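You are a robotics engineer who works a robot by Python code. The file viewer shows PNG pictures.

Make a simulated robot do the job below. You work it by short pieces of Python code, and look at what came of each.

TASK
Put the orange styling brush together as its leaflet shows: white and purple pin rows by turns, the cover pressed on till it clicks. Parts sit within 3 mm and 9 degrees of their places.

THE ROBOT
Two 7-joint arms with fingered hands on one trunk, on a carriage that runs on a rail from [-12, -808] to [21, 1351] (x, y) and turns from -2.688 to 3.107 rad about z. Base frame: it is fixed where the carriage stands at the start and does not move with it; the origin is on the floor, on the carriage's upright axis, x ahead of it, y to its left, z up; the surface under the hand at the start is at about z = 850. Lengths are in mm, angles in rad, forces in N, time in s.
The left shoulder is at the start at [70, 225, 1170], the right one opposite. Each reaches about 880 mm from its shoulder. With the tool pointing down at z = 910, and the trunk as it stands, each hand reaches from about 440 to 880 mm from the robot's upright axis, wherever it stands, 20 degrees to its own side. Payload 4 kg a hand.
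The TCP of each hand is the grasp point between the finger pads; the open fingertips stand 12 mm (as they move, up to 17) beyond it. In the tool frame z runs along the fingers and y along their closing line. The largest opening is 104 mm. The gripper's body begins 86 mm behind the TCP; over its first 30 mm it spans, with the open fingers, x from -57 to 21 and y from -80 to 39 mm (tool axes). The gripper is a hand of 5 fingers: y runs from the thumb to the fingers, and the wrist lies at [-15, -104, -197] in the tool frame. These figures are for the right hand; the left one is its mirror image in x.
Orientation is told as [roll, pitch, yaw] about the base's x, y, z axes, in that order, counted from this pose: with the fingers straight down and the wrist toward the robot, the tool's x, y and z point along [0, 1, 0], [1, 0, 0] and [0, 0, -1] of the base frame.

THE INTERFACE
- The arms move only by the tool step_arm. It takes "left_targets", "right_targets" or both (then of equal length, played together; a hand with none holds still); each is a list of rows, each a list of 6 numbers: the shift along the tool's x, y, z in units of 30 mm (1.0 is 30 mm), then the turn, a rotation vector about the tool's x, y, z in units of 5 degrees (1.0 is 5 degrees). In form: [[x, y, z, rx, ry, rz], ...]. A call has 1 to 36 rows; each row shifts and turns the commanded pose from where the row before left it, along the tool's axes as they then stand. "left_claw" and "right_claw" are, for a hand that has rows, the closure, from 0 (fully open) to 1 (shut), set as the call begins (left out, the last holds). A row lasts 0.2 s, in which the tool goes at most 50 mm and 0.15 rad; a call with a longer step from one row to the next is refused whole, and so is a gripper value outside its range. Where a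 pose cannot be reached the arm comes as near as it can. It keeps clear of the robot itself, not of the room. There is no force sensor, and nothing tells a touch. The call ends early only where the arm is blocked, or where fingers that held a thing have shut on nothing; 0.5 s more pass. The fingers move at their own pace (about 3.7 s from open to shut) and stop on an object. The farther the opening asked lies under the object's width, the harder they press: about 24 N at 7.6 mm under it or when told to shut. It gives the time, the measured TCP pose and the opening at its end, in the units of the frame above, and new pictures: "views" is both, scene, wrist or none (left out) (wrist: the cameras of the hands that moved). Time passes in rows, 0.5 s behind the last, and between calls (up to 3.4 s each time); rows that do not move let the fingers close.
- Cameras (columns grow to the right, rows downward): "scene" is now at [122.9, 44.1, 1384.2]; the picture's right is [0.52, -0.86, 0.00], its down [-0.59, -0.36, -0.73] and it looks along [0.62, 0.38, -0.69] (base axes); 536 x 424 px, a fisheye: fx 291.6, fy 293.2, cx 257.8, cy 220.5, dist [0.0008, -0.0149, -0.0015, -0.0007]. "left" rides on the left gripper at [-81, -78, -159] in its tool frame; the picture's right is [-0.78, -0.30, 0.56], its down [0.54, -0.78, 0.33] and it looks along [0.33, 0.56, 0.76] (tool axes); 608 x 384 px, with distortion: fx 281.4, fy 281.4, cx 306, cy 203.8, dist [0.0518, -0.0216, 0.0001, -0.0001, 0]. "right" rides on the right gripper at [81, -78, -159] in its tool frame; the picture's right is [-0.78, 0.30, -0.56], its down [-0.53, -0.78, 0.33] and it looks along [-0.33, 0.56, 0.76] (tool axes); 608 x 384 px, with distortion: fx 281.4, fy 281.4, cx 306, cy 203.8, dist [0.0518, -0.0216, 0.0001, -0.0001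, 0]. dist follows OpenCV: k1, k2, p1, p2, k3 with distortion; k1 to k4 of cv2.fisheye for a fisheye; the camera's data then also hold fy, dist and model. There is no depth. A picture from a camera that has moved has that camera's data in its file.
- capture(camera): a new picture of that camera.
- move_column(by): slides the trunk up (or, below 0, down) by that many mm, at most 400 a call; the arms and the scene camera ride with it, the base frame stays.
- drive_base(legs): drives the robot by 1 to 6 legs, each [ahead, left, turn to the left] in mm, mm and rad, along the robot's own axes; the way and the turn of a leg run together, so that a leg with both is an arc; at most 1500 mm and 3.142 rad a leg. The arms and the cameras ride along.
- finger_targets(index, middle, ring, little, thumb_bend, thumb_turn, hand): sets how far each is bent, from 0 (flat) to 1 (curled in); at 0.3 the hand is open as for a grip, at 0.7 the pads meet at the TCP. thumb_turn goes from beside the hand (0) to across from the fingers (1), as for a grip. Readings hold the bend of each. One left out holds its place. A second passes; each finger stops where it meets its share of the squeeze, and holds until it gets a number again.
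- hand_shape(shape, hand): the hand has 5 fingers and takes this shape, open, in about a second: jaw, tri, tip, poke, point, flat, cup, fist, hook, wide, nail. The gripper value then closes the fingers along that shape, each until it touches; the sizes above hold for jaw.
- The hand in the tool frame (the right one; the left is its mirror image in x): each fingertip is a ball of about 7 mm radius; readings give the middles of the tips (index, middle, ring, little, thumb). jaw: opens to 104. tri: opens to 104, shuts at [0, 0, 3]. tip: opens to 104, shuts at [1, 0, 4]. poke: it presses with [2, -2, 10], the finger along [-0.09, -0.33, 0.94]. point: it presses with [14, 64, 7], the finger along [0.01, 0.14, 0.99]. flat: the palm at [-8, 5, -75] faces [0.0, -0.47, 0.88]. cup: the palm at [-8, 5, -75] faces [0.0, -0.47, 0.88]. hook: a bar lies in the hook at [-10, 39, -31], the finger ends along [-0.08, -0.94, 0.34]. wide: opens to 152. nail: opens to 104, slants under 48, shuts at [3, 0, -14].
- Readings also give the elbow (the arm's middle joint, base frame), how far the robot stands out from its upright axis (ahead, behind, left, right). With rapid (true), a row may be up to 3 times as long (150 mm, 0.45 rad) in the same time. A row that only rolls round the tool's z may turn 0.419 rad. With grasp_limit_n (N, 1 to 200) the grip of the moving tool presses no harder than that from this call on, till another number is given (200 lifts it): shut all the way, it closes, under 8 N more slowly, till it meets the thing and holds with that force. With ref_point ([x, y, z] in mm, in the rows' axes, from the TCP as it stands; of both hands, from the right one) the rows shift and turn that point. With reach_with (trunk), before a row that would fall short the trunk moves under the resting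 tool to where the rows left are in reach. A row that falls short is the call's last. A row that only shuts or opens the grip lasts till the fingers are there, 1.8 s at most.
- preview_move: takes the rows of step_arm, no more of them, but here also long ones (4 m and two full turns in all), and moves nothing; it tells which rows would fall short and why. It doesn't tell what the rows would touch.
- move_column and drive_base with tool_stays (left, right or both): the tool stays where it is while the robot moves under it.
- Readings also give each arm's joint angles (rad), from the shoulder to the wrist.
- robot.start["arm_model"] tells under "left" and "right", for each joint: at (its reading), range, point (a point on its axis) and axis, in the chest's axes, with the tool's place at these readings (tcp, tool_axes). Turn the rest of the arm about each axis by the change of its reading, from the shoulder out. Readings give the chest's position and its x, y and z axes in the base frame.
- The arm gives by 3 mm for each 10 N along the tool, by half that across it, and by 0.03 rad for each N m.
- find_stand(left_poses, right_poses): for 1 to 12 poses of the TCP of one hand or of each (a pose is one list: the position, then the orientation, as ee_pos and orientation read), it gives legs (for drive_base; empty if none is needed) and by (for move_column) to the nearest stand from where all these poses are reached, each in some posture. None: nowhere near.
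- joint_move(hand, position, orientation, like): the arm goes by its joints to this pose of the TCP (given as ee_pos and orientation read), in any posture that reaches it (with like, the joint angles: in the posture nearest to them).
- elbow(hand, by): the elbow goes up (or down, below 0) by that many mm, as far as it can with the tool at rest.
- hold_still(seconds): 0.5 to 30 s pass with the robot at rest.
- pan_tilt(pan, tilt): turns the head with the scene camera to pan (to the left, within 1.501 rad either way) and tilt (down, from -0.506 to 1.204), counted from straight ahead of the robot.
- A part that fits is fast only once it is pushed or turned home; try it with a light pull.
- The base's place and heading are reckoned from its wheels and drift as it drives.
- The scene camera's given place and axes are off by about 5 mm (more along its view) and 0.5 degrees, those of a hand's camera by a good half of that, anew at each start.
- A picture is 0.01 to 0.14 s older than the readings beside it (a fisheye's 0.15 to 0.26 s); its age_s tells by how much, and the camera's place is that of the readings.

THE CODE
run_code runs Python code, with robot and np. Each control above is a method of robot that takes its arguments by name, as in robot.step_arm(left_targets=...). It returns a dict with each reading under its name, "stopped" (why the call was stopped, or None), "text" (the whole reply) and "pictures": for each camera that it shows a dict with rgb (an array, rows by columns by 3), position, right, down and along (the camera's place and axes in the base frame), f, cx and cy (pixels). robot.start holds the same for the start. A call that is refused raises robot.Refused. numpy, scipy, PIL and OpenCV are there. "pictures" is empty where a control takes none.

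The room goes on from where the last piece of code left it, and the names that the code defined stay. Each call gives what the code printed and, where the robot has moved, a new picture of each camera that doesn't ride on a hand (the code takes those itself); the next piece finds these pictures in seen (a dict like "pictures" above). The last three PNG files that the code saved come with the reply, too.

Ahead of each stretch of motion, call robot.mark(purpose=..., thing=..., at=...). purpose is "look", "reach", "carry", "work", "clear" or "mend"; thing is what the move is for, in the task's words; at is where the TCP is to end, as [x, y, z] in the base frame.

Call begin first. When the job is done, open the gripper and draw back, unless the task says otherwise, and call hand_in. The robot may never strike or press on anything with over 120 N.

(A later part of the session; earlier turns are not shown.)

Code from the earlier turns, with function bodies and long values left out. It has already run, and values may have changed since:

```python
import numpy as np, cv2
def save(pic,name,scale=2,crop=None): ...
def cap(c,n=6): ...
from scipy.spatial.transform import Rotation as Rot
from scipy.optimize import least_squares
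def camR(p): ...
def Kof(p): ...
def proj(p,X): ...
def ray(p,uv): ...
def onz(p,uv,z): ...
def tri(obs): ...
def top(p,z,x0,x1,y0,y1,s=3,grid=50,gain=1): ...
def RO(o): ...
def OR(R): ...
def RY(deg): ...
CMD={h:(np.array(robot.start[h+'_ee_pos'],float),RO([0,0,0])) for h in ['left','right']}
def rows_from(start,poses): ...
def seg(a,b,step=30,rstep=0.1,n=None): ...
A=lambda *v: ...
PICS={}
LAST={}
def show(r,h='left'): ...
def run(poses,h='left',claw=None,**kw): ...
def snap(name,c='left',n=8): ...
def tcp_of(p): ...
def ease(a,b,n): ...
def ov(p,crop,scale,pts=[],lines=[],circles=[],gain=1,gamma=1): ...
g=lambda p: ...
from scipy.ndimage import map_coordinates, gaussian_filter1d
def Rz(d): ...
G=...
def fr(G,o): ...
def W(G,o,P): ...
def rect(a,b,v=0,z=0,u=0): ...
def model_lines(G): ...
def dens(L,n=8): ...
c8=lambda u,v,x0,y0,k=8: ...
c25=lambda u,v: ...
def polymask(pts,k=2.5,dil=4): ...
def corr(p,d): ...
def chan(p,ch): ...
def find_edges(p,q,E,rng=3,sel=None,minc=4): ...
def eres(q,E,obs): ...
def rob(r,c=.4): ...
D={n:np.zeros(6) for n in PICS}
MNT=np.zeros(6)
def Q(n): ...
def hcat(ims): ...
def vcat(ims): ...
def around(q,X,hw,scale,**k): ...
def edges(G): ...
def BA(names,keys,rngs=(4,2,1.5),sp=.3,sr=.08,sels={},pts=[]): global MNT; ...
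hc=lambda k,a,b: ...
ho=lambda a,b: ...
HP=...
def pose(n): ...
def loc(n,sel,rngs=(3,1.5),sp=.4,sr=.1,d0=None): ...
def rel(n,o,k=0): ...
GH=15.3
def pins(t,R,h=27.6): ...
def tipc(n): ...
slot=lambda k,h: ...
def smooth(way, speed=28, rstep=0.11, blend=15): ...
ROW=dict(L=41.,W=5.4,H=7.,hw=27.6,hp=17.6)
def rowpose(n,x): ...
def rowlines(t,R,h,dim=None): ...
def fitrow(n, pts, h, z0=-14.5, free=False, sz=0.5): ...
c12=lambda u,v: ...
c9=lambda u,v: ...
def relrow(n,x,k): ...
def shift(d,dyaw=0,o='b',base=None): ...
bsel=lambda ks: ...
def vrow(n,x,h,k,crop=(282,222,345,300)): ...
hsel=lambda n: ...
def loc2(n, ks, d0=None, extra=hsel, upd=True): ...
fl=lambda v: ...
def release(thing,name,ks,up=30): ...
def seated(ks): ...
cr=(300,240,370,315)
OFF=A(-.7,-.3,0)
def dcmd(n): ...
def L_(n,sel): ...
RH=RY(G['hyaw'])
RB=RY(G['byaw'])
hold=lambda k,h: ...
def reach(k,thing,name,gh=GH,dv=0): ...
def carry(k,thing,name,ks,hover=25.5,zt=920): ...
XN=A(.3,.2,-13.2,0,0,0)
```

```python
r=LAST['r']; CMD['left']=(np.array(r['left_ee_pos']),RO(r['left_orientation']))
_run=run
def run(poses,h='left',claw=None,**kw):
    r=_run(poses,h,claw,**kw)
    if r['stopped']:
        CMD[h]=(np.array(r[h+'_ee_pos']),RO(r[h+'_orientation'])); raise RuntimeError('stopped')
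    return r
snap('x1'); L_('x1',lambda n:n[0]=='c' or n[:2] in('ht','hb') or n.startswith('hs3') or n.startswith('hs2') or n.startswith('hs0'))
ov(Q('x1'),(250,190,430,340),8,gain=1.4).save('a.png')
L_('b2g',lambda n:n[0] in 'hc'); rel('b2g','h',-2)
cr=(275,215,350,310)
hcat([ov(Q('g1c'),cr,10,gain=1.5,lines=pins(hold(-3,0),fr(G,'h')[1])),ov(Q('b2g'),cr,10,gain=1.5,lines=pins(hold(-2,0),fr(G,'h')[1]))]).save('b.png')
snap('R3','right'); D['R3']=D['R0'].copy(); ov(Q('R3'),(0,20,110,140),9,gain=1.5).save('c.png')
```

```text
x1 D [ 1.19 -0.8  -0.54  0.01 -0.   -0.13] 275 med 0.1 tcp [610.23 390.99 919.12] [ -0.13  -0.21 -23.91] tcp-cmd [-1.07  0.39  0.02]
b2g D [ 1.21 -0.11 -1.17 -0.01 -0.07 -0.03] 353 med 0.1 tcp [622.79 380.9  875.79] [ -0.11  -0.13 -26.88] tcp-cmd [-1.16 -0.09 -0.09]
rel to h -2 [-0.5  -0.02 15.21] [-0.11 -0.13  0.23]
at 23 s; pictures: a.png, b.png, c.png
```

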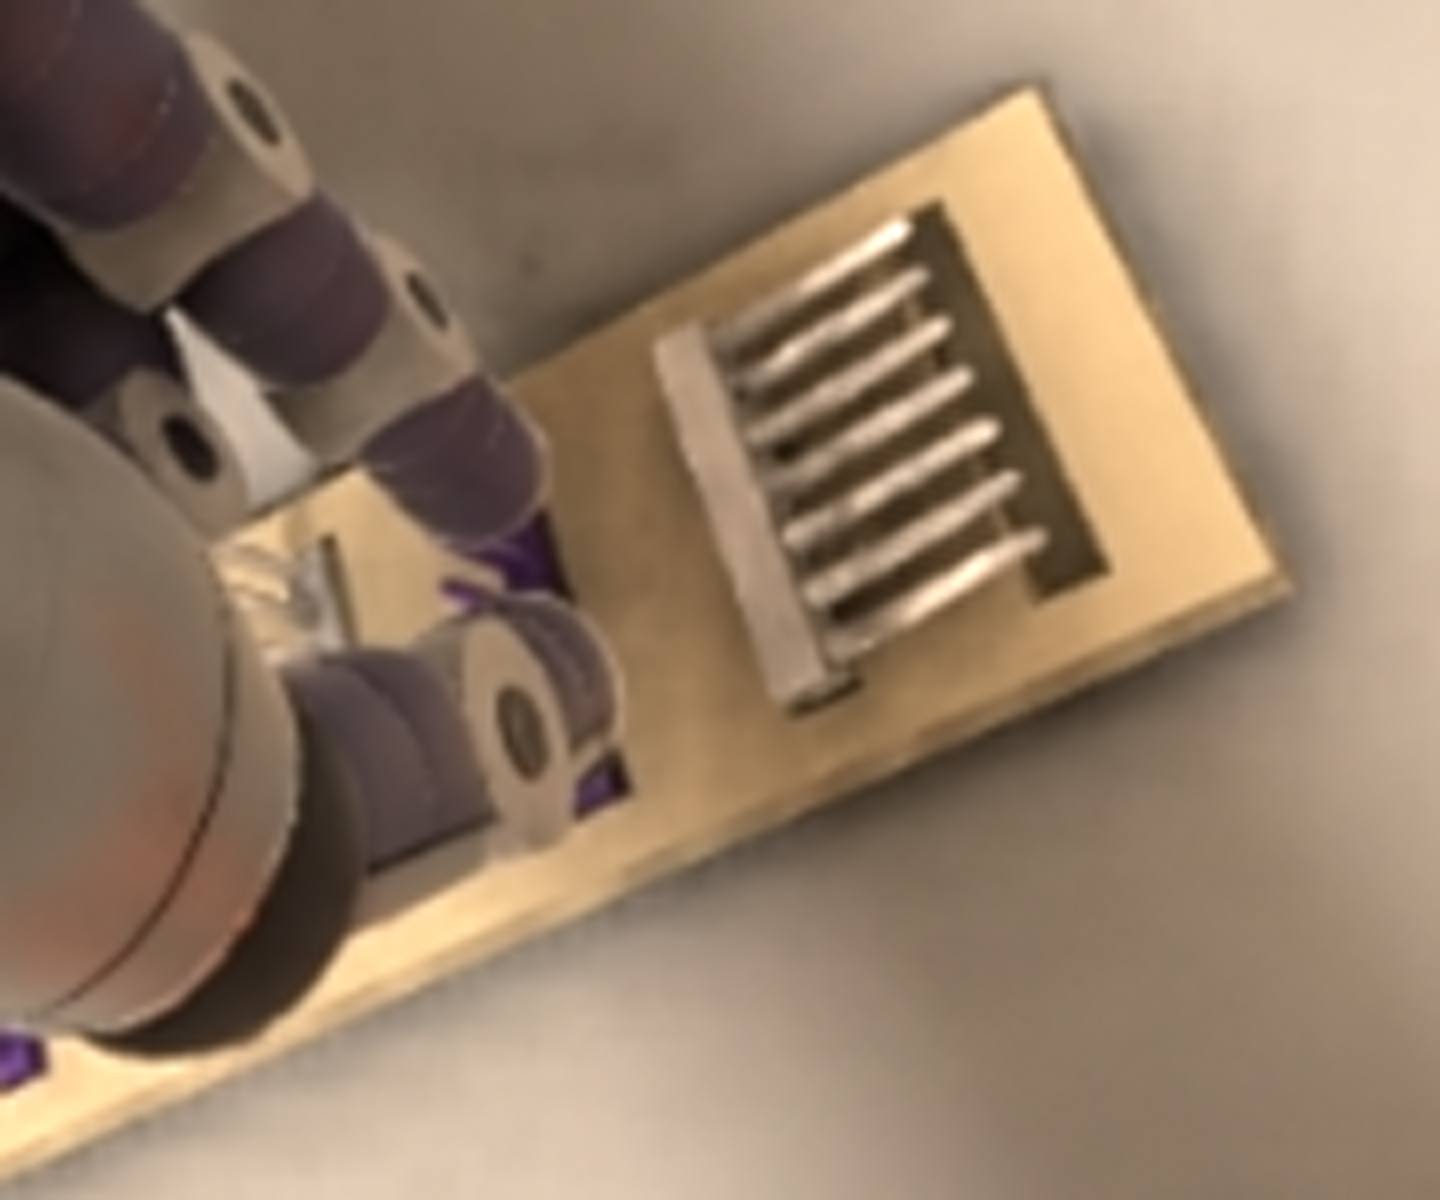

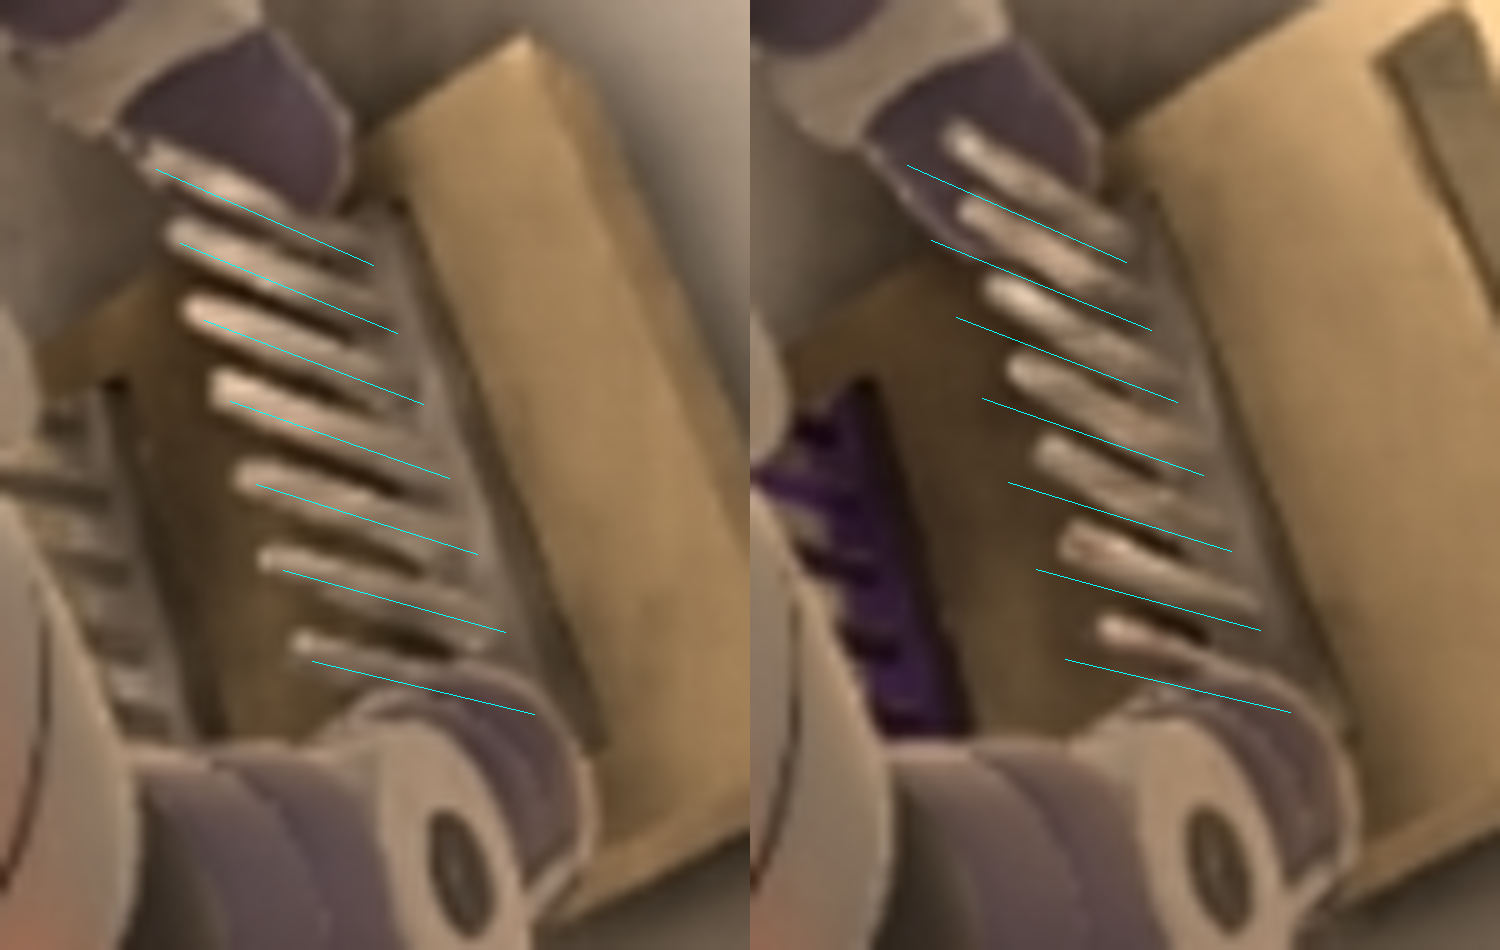

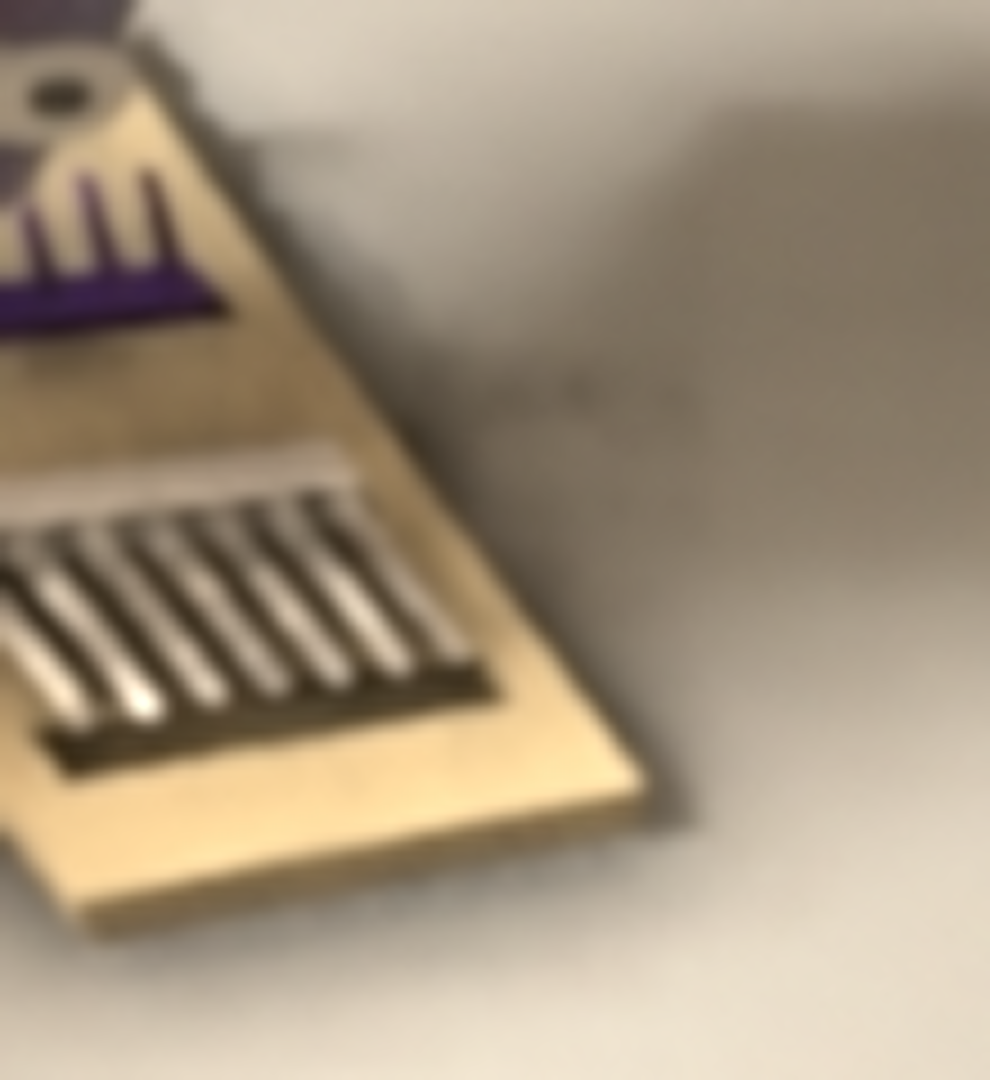

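```python
def dot(p,uv,hw=(5,7)):
    a=np.asarray(p['rgb'],float)[...,1]; u,v=uv
    for it in range(4):
        yy,xx=np.mgrid[-hw[1]:hw[1]+.01:.25,-hw[0]:hw[0]+.01:.25]
        xs=xx+yy*hw[2]; val=map_coordinates(a,[v+yy,u+xs],order=1); m=(xx/hw[0])**2+(yy/hw[1])**2<1
        hi=np.percentile(val[m],85); lo=val[m].min(); w=np.clip((hi+lo)/2+.2*(hi-lo)-val,0,None)*m
        u+= (w*xs).sum()/w.sum(); v+=(w*yy).sum()/w.sum()
    return A(u,v)
for n in ['h1b','g1','r1','g2','g1c','l1','b1','b1b','b1c','b1d','b2g']:
    op=n in('h1b','g1','r1','g2')
    i=dot(PICS[n],(291,200) if op else (295,208.5),(2.5,5,.6)); th=dot(PICS[n],(325,316) if op else (320.7,301.7),(4.5,8.5,.25))
    t,R=pose(n); o=[]
    for uv,z in((i,-14.7),(th,-16)):
        d=R.T@ray(Q(n),uv)[0]; c=R.T@(Q(n)['position']-t); o.append((c+d*(z-c[2])/d[2])[:2])
    print(n,i,th,o,np.array(PICS[n]['r']['left_fingertips'])[[0,4]].ravel())
cr=(275,195,345,320)
hcat([ov(Q(n),cr,6,gain=1.6) for n in('g1c','l1','b1b','b2g')]).save('a.png')
```

```text
h1b [291.03 199.48] [325.22 316.21] [array([-9.77, 38.61]), array([ -6.35, -41.7 ])] [ -0.3  33.9   3.9   0.  -34.1   2.2]
g1 [291.13 199.58] [325.22 316.19] [array([-9.82, 38.48]), array([ -6.35, -41.69])] [ -0.3  33.9   3.9   0.  -34.1   2.2]
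r1 [290.22 200.52] [324.72 316.3 ] [array([-8.9 , 38.27]), array([ -6.04, -41.63])] [  1.3  32.8   4.3   0.2 -33.4   3.8]
g2 [290.5  200.34] [324.78 316.35] [array([-9.16, 38.26]), array([ -6.07, -41.67])] [  1.3  32.8   4.3   0.2 -33.4   3.8]
g1c [295.07 208.53] [320.45 301.96] [array([-10.36,  30.1 ]), array([ -6.38, -33.88])] [ -0.8  24.4   4.2   0.5 -24.2   3.2]
l1 [295.22 208.72] [320.89 301.49] [array([-10.42,  29.9 ]), array([ -6.74, -33.77])] [ -0.8  24.4   4.2   0.1 -25.3   2.5]
b1 [293.88 209.99] [321.16 301.79] [array([-9.13, 29.66]), array([ -6.83, -33.98])] [ -0.5  23.9   3.9   0.1 -25.3   2.5]
b1b [293.86 209.8 ] [321.15 301.87] [array([-9.16, 29.8 ]), array([ -6.81, -34.02])] [  0.6  24.3   3.6   0.1 -25.3   2.5]
b1c [293.91 209.95] [321.1  301.98] [array([-9.16, 29.67]), array([ -6.76, -34.06])] [  0.6  24.3   3.6   0.1 -25.3   2.5]
b1d [293.88 209.95] [320.94 302.03] [array([-9.14, 29.69]), array([ -6.66, -34.04])] [  0.6  24.3   3.6   0.1 -25.3   2.5]
b2g [295.17 209.53] [321.43 301.55] [array([-10.17,  29.35]), array([ -7.04, -33.94])] [ -0.4  23.8   3.5   0.4 -24.9   3. ]
at 23 s; pictures: a.png
```

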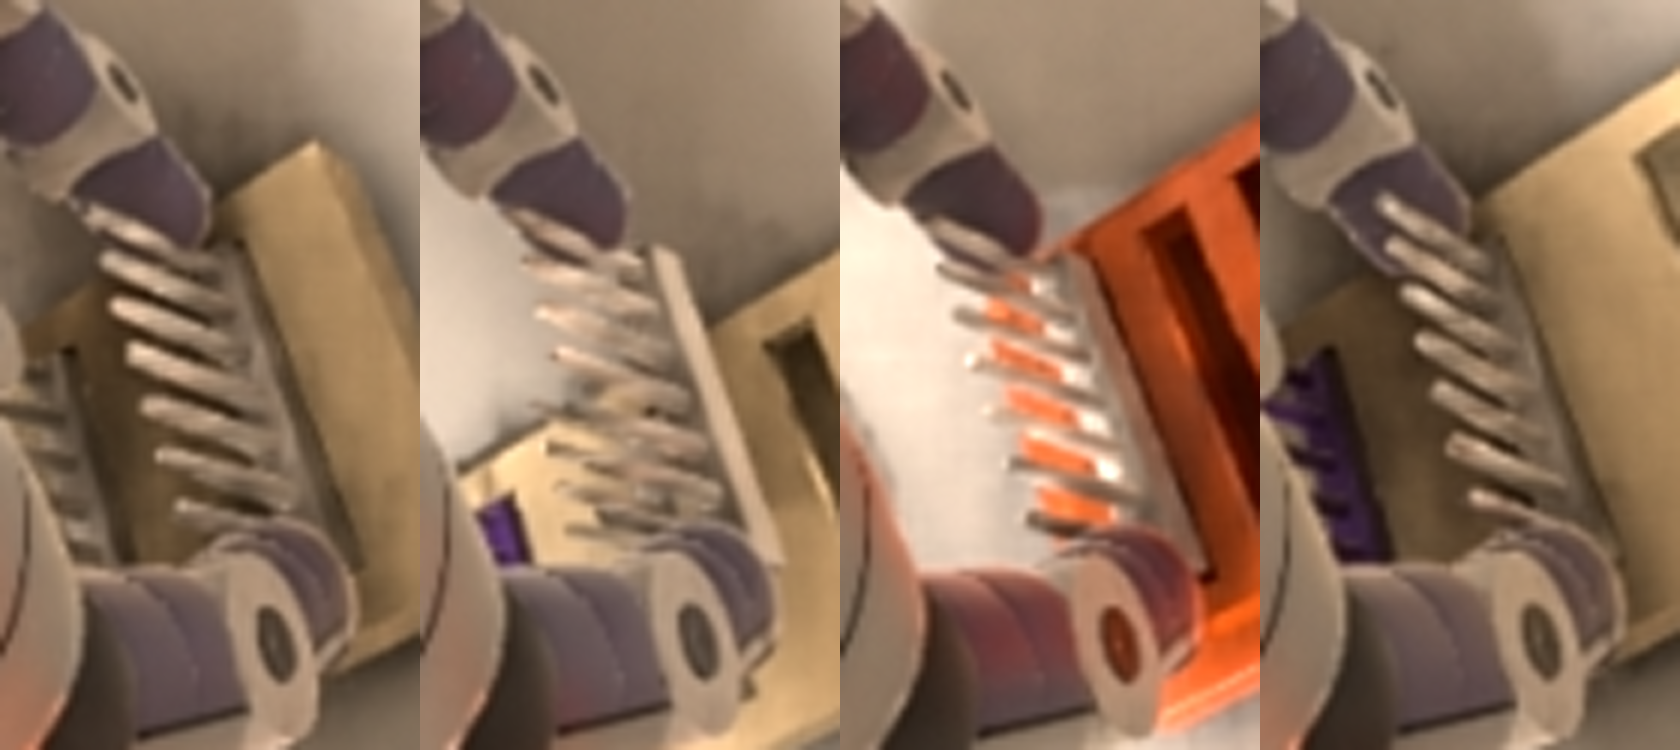

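```python
cx=lambda u,v:c8(u,v,250,190)
def hpose(x,k=-2): 
    t,R=fr(G,'h'); return hold(k,0)+R@x[:3],R@Rot.from_euler('xyz',x[3:6],degrees=True).as_matrix()
def fitfree(pts,x0,sd=A(5,5,2,20,3,10),k=-2):
    def f(x):
        t,R=hpose(x,k); return np.r_[np.concatenate([(proj(Q(n),t+R@A(*P))-uv)/.5 for n,P,uv in pts]),(x-x0)/sd]
    so=least_squares(f,x0,loss='soft_l1'); print(so.x,np.sqrt(np.diag(np.linalg.inv(so.jac.T@so.jac))),np.sqrt(np.mean(so.fun**2))); return so.x
HW=26.8
pts=[('x1',(20.5,2.5,-6),cx(655,345)),('x1',(20.5,2.5,0),cx(703,320)),('x1',(-20.5,2.5,-6),cx(783,703)),('x1',(-20.5,2.5,0),cx(830,677))]
pts+=[('x1',(18-6*i,0,HW),cx(*uv)) for i,uv in enumerate([(900,230),(920,275),(942,325),(963,377),(990,430),(1012,485),(1037,540)])]
pts+=[('R3',(20.5,2.5,-6),c9(330,442)),('R3',(20.5,2.5,0),c9(362,483))]+[('R3',(18-6*i,0,HW),c9(*uv)) for i,uv in enumerate([(458,655),(400,665),(338,678),(275,686),(210,697),(145,707),(80,718)])]
xl=fitfree(pts,A(0,-2,1.3,90,0,0))
ov(Q('x1'),(320,200,420,290),12,gain=1.4,lines=rowlines(*hpose(xl),HW)+[W(G,'h',rect(G['hL'],G['hW'],j*G['hp'])) for j in(-3,-2)]).save('a.png')
for yw in (90,-90):
    Rs=RY(G['hyaw']+yw)
    test=[(hold(-2.5,50),Rs),(hold(-2.5,10),Rs),(hold(-2,15),Rs),(hold(-2,60),Rs),(slot(1,50),RY(G['byaw']+yw)),(slot(1,13),RY(G['byaw']+yw))]
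    print(yw,robot.preview_move(left_targets=rows_from(CMD['left'],test))['text'])
```

```text
[ 0.26 -2.3   0.04 77.19 -2.42 -1.06] [0.28 0.26 0.57 0.95 1.1  0.41] 0.6650847599080985
90 every row is in reach
left fingertips at the last pose, as now bent (base frame): [[502.0, 482.0, 872.0], [495.0, 469.0, 925.0], [478.0, 464.0, 933.0], [467.0, 462.0, 939.0], [503.0, 462.0, 874.0]]
-90 left hand would fall short: row 3 (row 3: the arm is stretched; short by 8.0 mm and 0.0 rad; another posture of the arm reaches the last pose; with reach_with the robot looks for a place from which the rows are in reach)
left fingertips at the last pose, as now bent (base frame): [[502.0, 466.0, 872.0], [510.0, 479.0, 925.0], [526.0, 484.0, 933.0], [537.0, 486.0, 939.0], [501.0, 486.0, 874.0]]
at 23 s; pictures: scene, a.png
```

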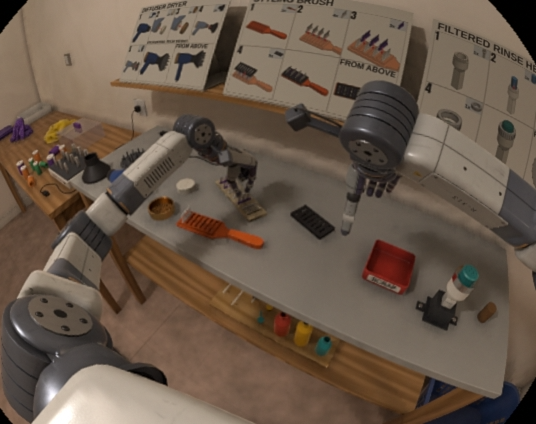

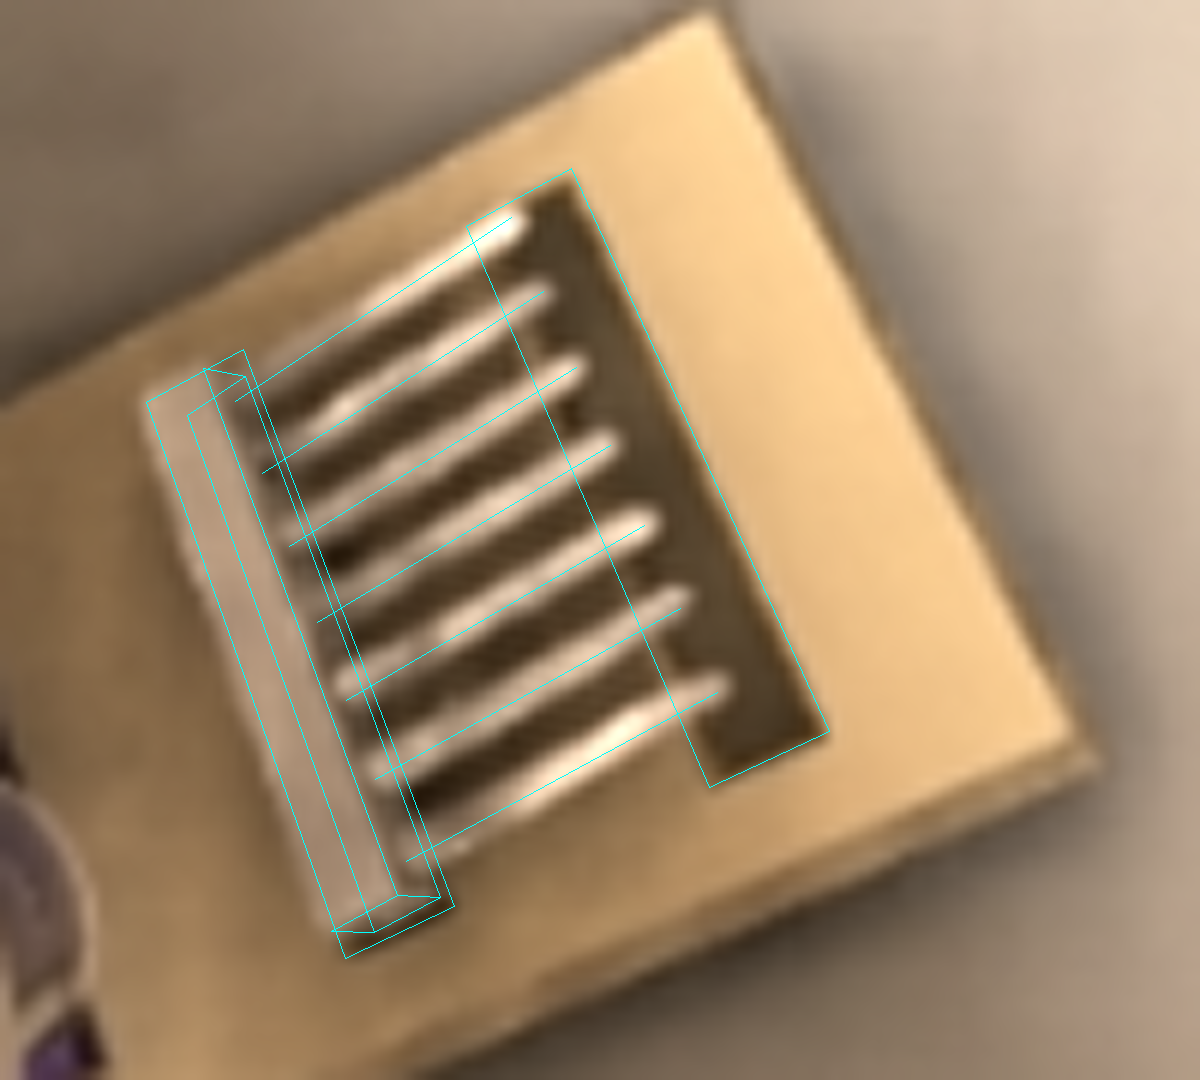

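```python
RS=RY(G['hyaw']+90)
H2=lambda u,v,z:W(G,'h',[u,-2*G['hp']+v,z])
robot.mark(purpose='mend',thing='second white pin row',at=fl(H2(3,-17,11)))
run(smooth([CMD['left'],(H2(3,-17,40)-OFF,RS)],rstep=.145)+smooth([(H2(3,-17,40)-OFF,RS),(H2(3,-17,16)-OFF,RS)]),claw=0.72,grasp_limit_n=3)
snap('x2'); L_('x2',lambda n:n[0] in 'c' or n[:2] in('ht',) or n.startswith('bs-') or n.startswith('hs-3')); rel('x2','h',-2)
save(PICS['x2'],'b.png',2)
def vx(n,x=None,cr=(255,205,375,325)):
    return hcat([ov(Q(n),cr,6,gain=1.5),ov(Q(n),cr,6,gain=1.5,circles=tipc(n),lines=(rowlines(*hpose(x),HW) if x is not None else [])+dens(model_lines(G)[8:16]))])
vx('x2',xl).save('a.png')
```

```text
t 27.8 stopped None | pos [619.0, 365.8, 876.4] cmd [618.87 364.5  876.58] | ori [ 0.17 -0.34 63.2 ] cmd [ 0.    0.   62.89] | gap 29.1
   tips [[-0.4, 20.5, 3.8], [8.2, -4.3, -46.9], [25.9, -7.6, -55.6], [36.3, -7.6, -61.9], [-0.8, -23.2, 2.5]] bend [0.58, 0.93, 0.95, 0.96, 0.59, 1.0] chest [-0.2, -0.3, 1169.6]
x2 D [ 0.74  0.84 -2.69 -0.25  0.01 -0.24] 197 med 0.11 tcp [618.06 362.77 878.43] [ 0.03 -0.22 63.47] tcp-cmd [-0.8  -1.73  1.85]
rel to h -2 [  3.56 -18.32  17.85] [ 0.03 -0.22 90.59]
at 28 s; pictures: scene, b.png, a.png
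```

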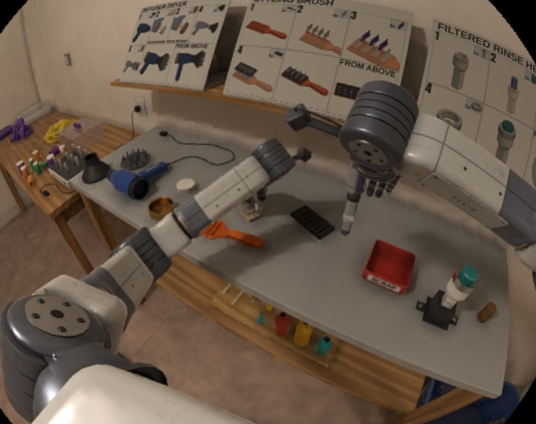

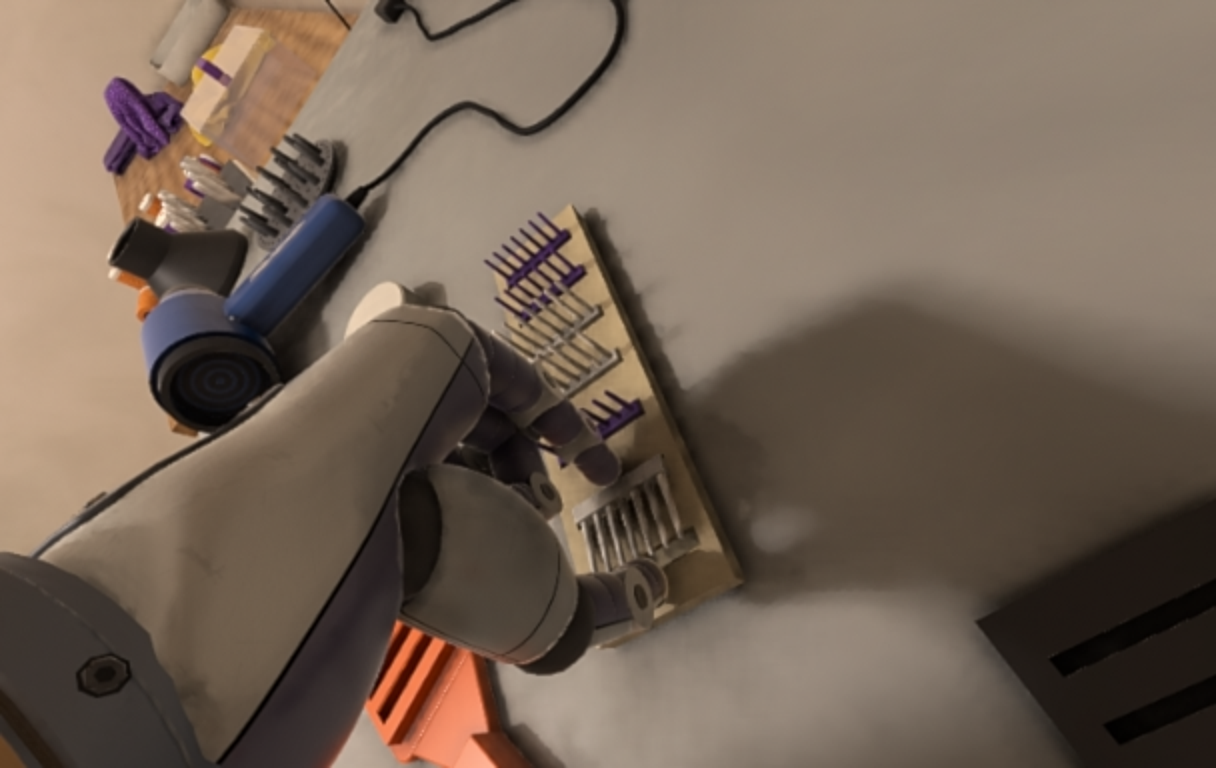

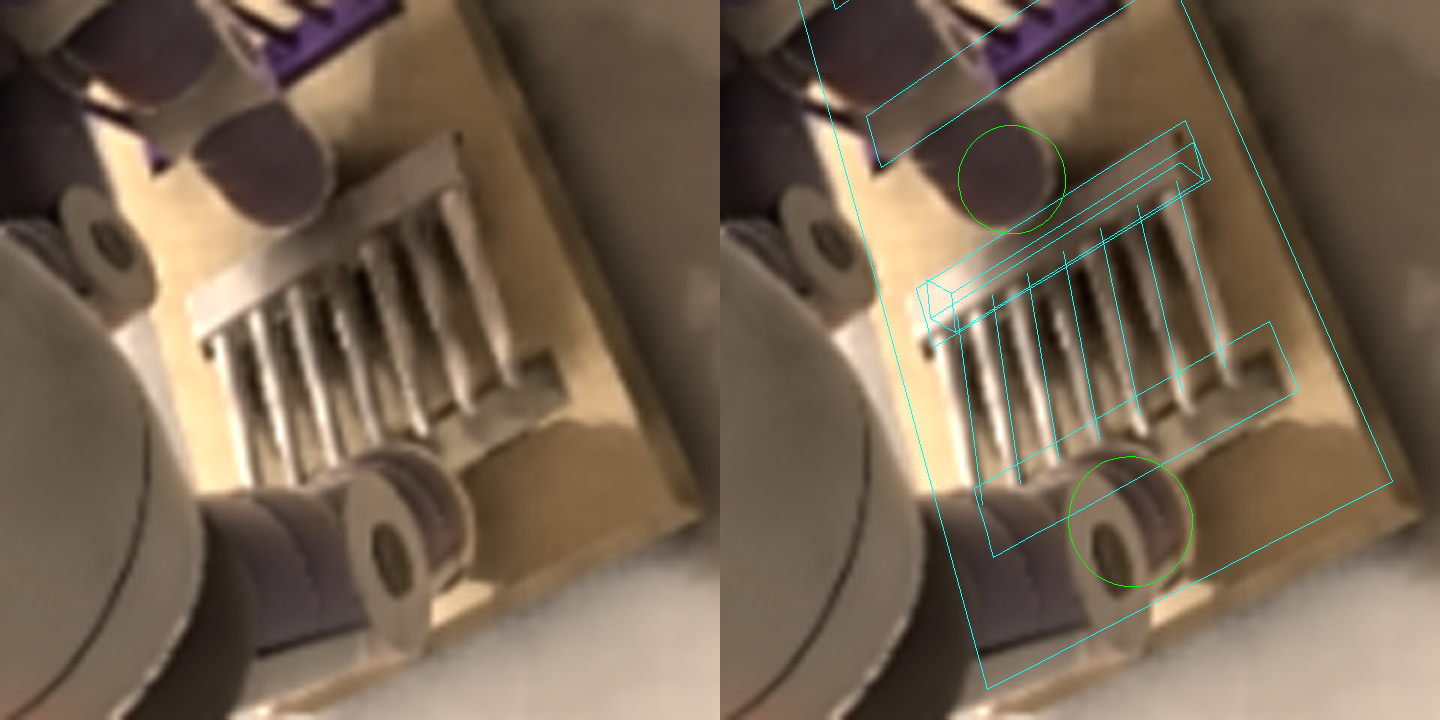

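```python
c6=lambda u,v:c8(u,v,255,205,6); c2=lambda u,v:c8(u,v,0,0,2)
pp=[(hc(-3,1,1),c6(548,346)),(hc(-3,1,-1),c6(568,401)),(hc(-2,1,1),c6(460,130)),(hc(-2,-1,-1),c6(207,361)),(hc(-1,-1,-1),c6(155,178)),(hc(-1,1,-1),c6(404,7)),(ho(1,-1),c6(667,505)),(ho(1,1),c2(571,204)),(lambda g:W(g,'c',[-g['cA']/2,g['cB']/2,0]),c2(976,621))]
for fn,uv in pp: print(proj(Q('x2'),fn(G))-uv)
print(proj(Q('x2'),W(G,'c',[G['cA']/2,G['cB']/2,0])),c2(976,621))
pp[-1]=(lambda g:W(g,'c',[g['cA']/2,g['cB']/2,0]),c2(976,621))
d0=dcmd('x2')
so=least_squares(lambda d:np.r_[(d-d0)/A(2,2,2,.4,.4,.4),np.concatenate([(proj(corr(corr(PICS['x2'],d),MNT),fn(G))-uv)/.5 for fn,uv in pp])],d0)
D['x2']=so.x; print(so.x,so.fun[6:]*.5); rel('x2','h',-2)
xsel=lambda n:n[:2]=='ct' or n.startswith('bs-') or n.startswith('hs-3') or n in('ht_2','hs-1_0','hs2_0','hs3_0','bb_0')
loc('x2',xsel,rngs=(1.5,1.2),sp=.3,sr=.2,d0=so.x); rel('x2','h',-2)
ov(Q('x2'),(170,90,608,384),3,lines=dens(model_lines(G)),circles=tipc('x2'),gain=1.3).save('b.png')
vx('x2',xl).save('a.png')
```

```text
[ 0.28 -4.15]
[ 1.81 -1.76]
[ 0.91 -1.59]
[ 1.06 -2.2 ]
[ 1.02 -1.8 ]
[ 1.76 -1.32]
[ 0.94 -3.97]
[ 0.85 -1.09]
[-3.37 -3.43]
[606.84 244.  ] [487.5 310. ]
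[-13.48 -30.32 -49.39 -16.1    6.94  -5.71] [ -8.58   3.11  -9.13   3.32  -2.5   10.19   2.94  -6.26   4.97  -2.32   1.24  11.81 -15.36  -0.78   9.06   0.27  15.14 -15.55]
rel to h -2 [ 31.5  -18.77  79.43] [ -2.42  14.22 101.03]
x2 D [-13.44 -30.31 -49.32 -16.14   7.    -5.7 ] 19 med 0.5 tcp [642.74 349.65 939.96] [-2.43 14.29 73.91] tcp-cmd [ 23.87 -14.85  63.38]
rel to h -2 [ 31.5  -18.75  79.38] [ -2.43  14.29 101.02]
at 28 s; pictures: b.png, a.png
```

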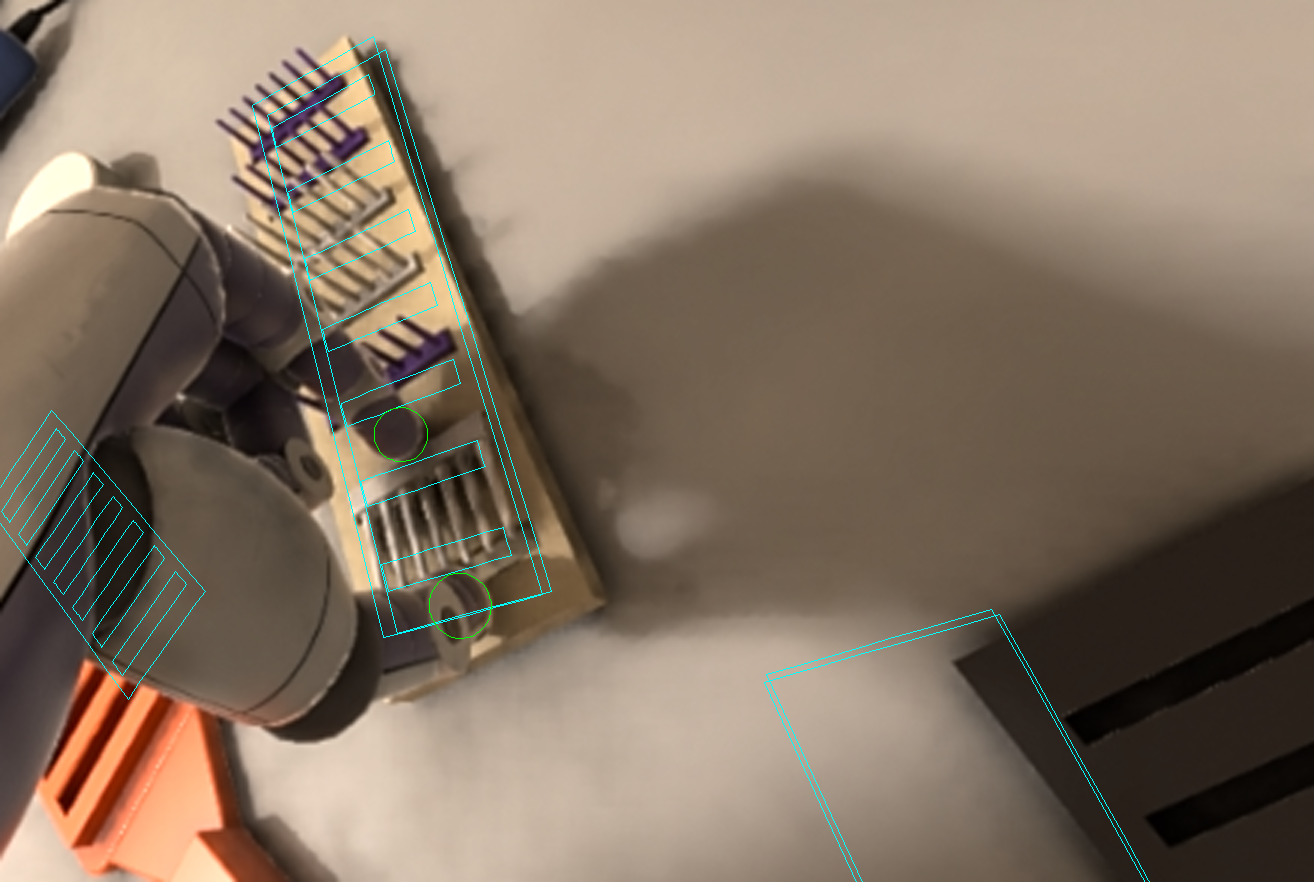

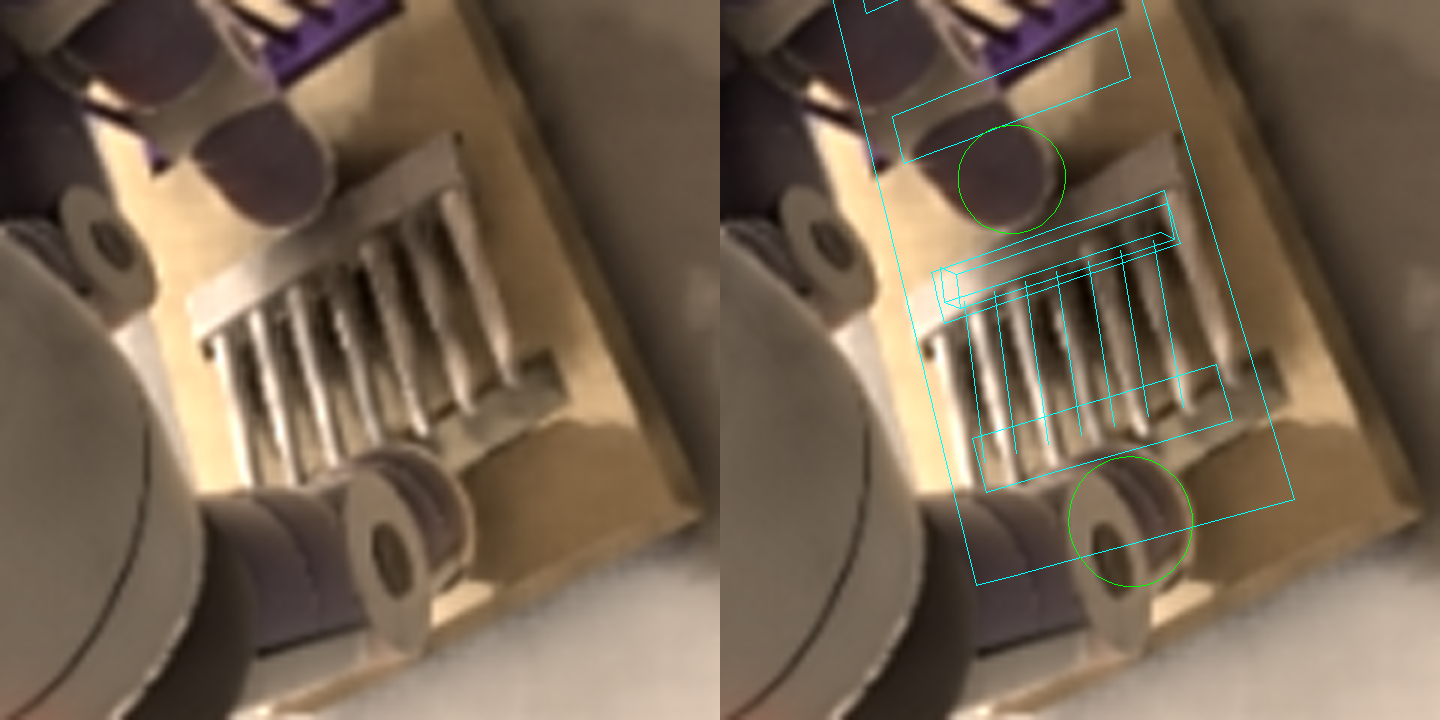

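```python
pp[-1]=(lambda g:W(g,'c',[-g['cA']/2,g['cB']/2,0]),c2(976,621))
_e2=edges
def edges(G):
    E=_e2(G)
    for k in range(-3,4):
        Pw=W(G,'h',rect(G['hL'],G['hW'],k*G['hp'])); c=Pw[:4].mean(0)
        for i in (1,2): E['Hs%d_%d'%(k,i)]=(Pw[i],Pw[i+1],c,'r',1)
    return E
G_old=dict(G); D_old={k:v.copy() for k,v in D.items()}; MNT_old=MNT.copy()
G['hW']=7.6;G['hL']=43.5
so=least_squares(lambda d:np.r_[(d-d0)/A(2,2,2,.4,.4,.4),np.concatenate([(proj(corr(corr(PICS['x2'],d),MNT),fn(G))-uv)/.5 for fn,uv in pp])],d0)
D['x2']=so.x; print(so.x,so.fun[6:]*.5); rel('x2','h',-2)
base=lambda n:n[0]!='H'
SEL={'s':base,'m1':base,'h1b':base,'R0':base,'b1':lambda n:(not n.startswith('bs3') and n[0] in 'bh') or n.startswith('Hs-3'),
 'l1':lambda n:n[0]=='c' or n[:2] in('ht','hb') or n[1:].startswith('s-3') and n[0]!='b',
 'g2':lambda n:n[0] in 'ch' or n.startswith('Hs-3'),
 'x2':lambda n:xsel(n) or n=='Hs-3_1'}
HP2=HP+[('x2',fn,uv) for fn,uv in pp]
OBS=BA(['s','m1','h1b','R0','l1','b1','g2','x2'],[k for k in G],rngs=(2.5,1.5),sp=.9,sr=.12,pts=HP2,sels=SEL)
for n in ['s','m1','h1b','l1','b1','g2','x2']: print(n,pose(n)[0]-PICS[n]['cmd'][0],np.degrees(OR(pose(n)[1])-OR(PICS[n]['cmd'][1])))
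rel('x2','h',-2); rel('g2','h',-2)
ov(Q('x2'),(170,90,608,384),3,lines=dens(model_lines(G)),circles=tipc('x2'),gain=1.3).save('b.png')
ov(Q('g2'),(270,190,410,320),9,lines=dens(model_lines(G))+pins(hold(-2,0),fr(G,'h')[1]),gain=1.3).save('c.png')
vx('x2').save('a.png')
```

```text
[ 1.87 -0.28  0.76  0.26 -0.32 -0.  ] [-0.51 -0.64  0.47  0.48 -0.14  1.17 -0.13 -0.31 -0.2  -0.33  0.13 -0.04  0.72 -0.83 -0.32  0.04 -0.17  0.35]
rel to h -2 [  3.63 -15.71  14.75] [ 0.27 -0.71 90.23]
{'bx': (503.56, 0.45), 'by': (459.19, 0.55), 'bz': (863.8, 0.8), 'byaw': (6.57, 0.15), 'bp': (14.03, 0.04), 'bL': (42.87, 0.19), 'bW': (6.93, 0.05), 'bA': (50.53, 0.22), 'bB': (106.3, 0.35), 'hx': (648.16, 0.6), 'hy': (430.39, 0.49), 'hz': (861.5, 0.75), 'hyaw': (-26.92, 0.15), 'hp': (28.0, 0.08), 'hL': (43.89, 0.17), 'hW': (7.96, 0.08), 'hA': (55.52, 0.2), 'hB': (203.64, 0.62), 'cx': (662.35, 0.77), 'cy': (209.68, 0.56), 'cz': (861.16, 0.87), 'cyaw': (-22.26, 0.16), 'cA': (56.98, 0.49), 'cB': (113.12, 0.38), 'tz': (851.08, 0.78)}
mount [ 0.72 -1.76  1.24  0.2   0.17 -0.03] [0.19 0.19 0.2  0.1  0.09 0.12]
s [ 0.14  0.37  0.1  -0.01  0.13  0.05] 528 0.10011215645701513
m1 [-0.51  0.37  0.25  0.03  0.01 -0.07] 555 0.09975429584567128
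h1b [-0.98  0.21  0.41 -0.08 -0.03  0.11] 340 0.09841376379710373
R0 [-0.16 -0.11  2.82 -0.31  0.02  0.07] 228 0.10296830664197082
l1 [-0.2  -0.01  0.33  0.   -0.04 -0.06] 304 0.09663249682844181
b1 [ 0.37 -0.05 -1.41  0.08  0.15  0.06] 835 0.10197253422350508
g2 [ 0.54  0.05 -1.3   0.02  0.02  0.  ] 386 0.10170212392107801
x2 [ 1.01 -0.13  0.4   0.   -0.2  -0.11] 188 0.0951245707515963
s [-0.26  0.16 -0.24] [-0.07  0.03 -0.02]
m1 [ 0.83 -0.37 -1.32] [-0.01  0.14 -0.11]
h1b [-0.29 -0.22  0.63] [0.01 0.23 0.24]
l1 [-0.32 -0.59  0.14] [-0.32 -0.17  0.13]
b1 [-1.18  0.72  0.36] [-0.08 -0.04  0.  ]
g2 [-0.78  0.52 -0.27] [-0.2  -0.06  0.13]
x2 [-0.06  0.67 -0.44] [ 0.19 -0.49  0.42]
rel to h -2 [  3.35 -15.45  14.64] [ 0.19 -0.49 90.22]
rel to h -2 [-0.16  1.11 14.11] [-0.2  -0.06 -0.07]
at 28 s; pictures: b.png, c.png, a.png
```

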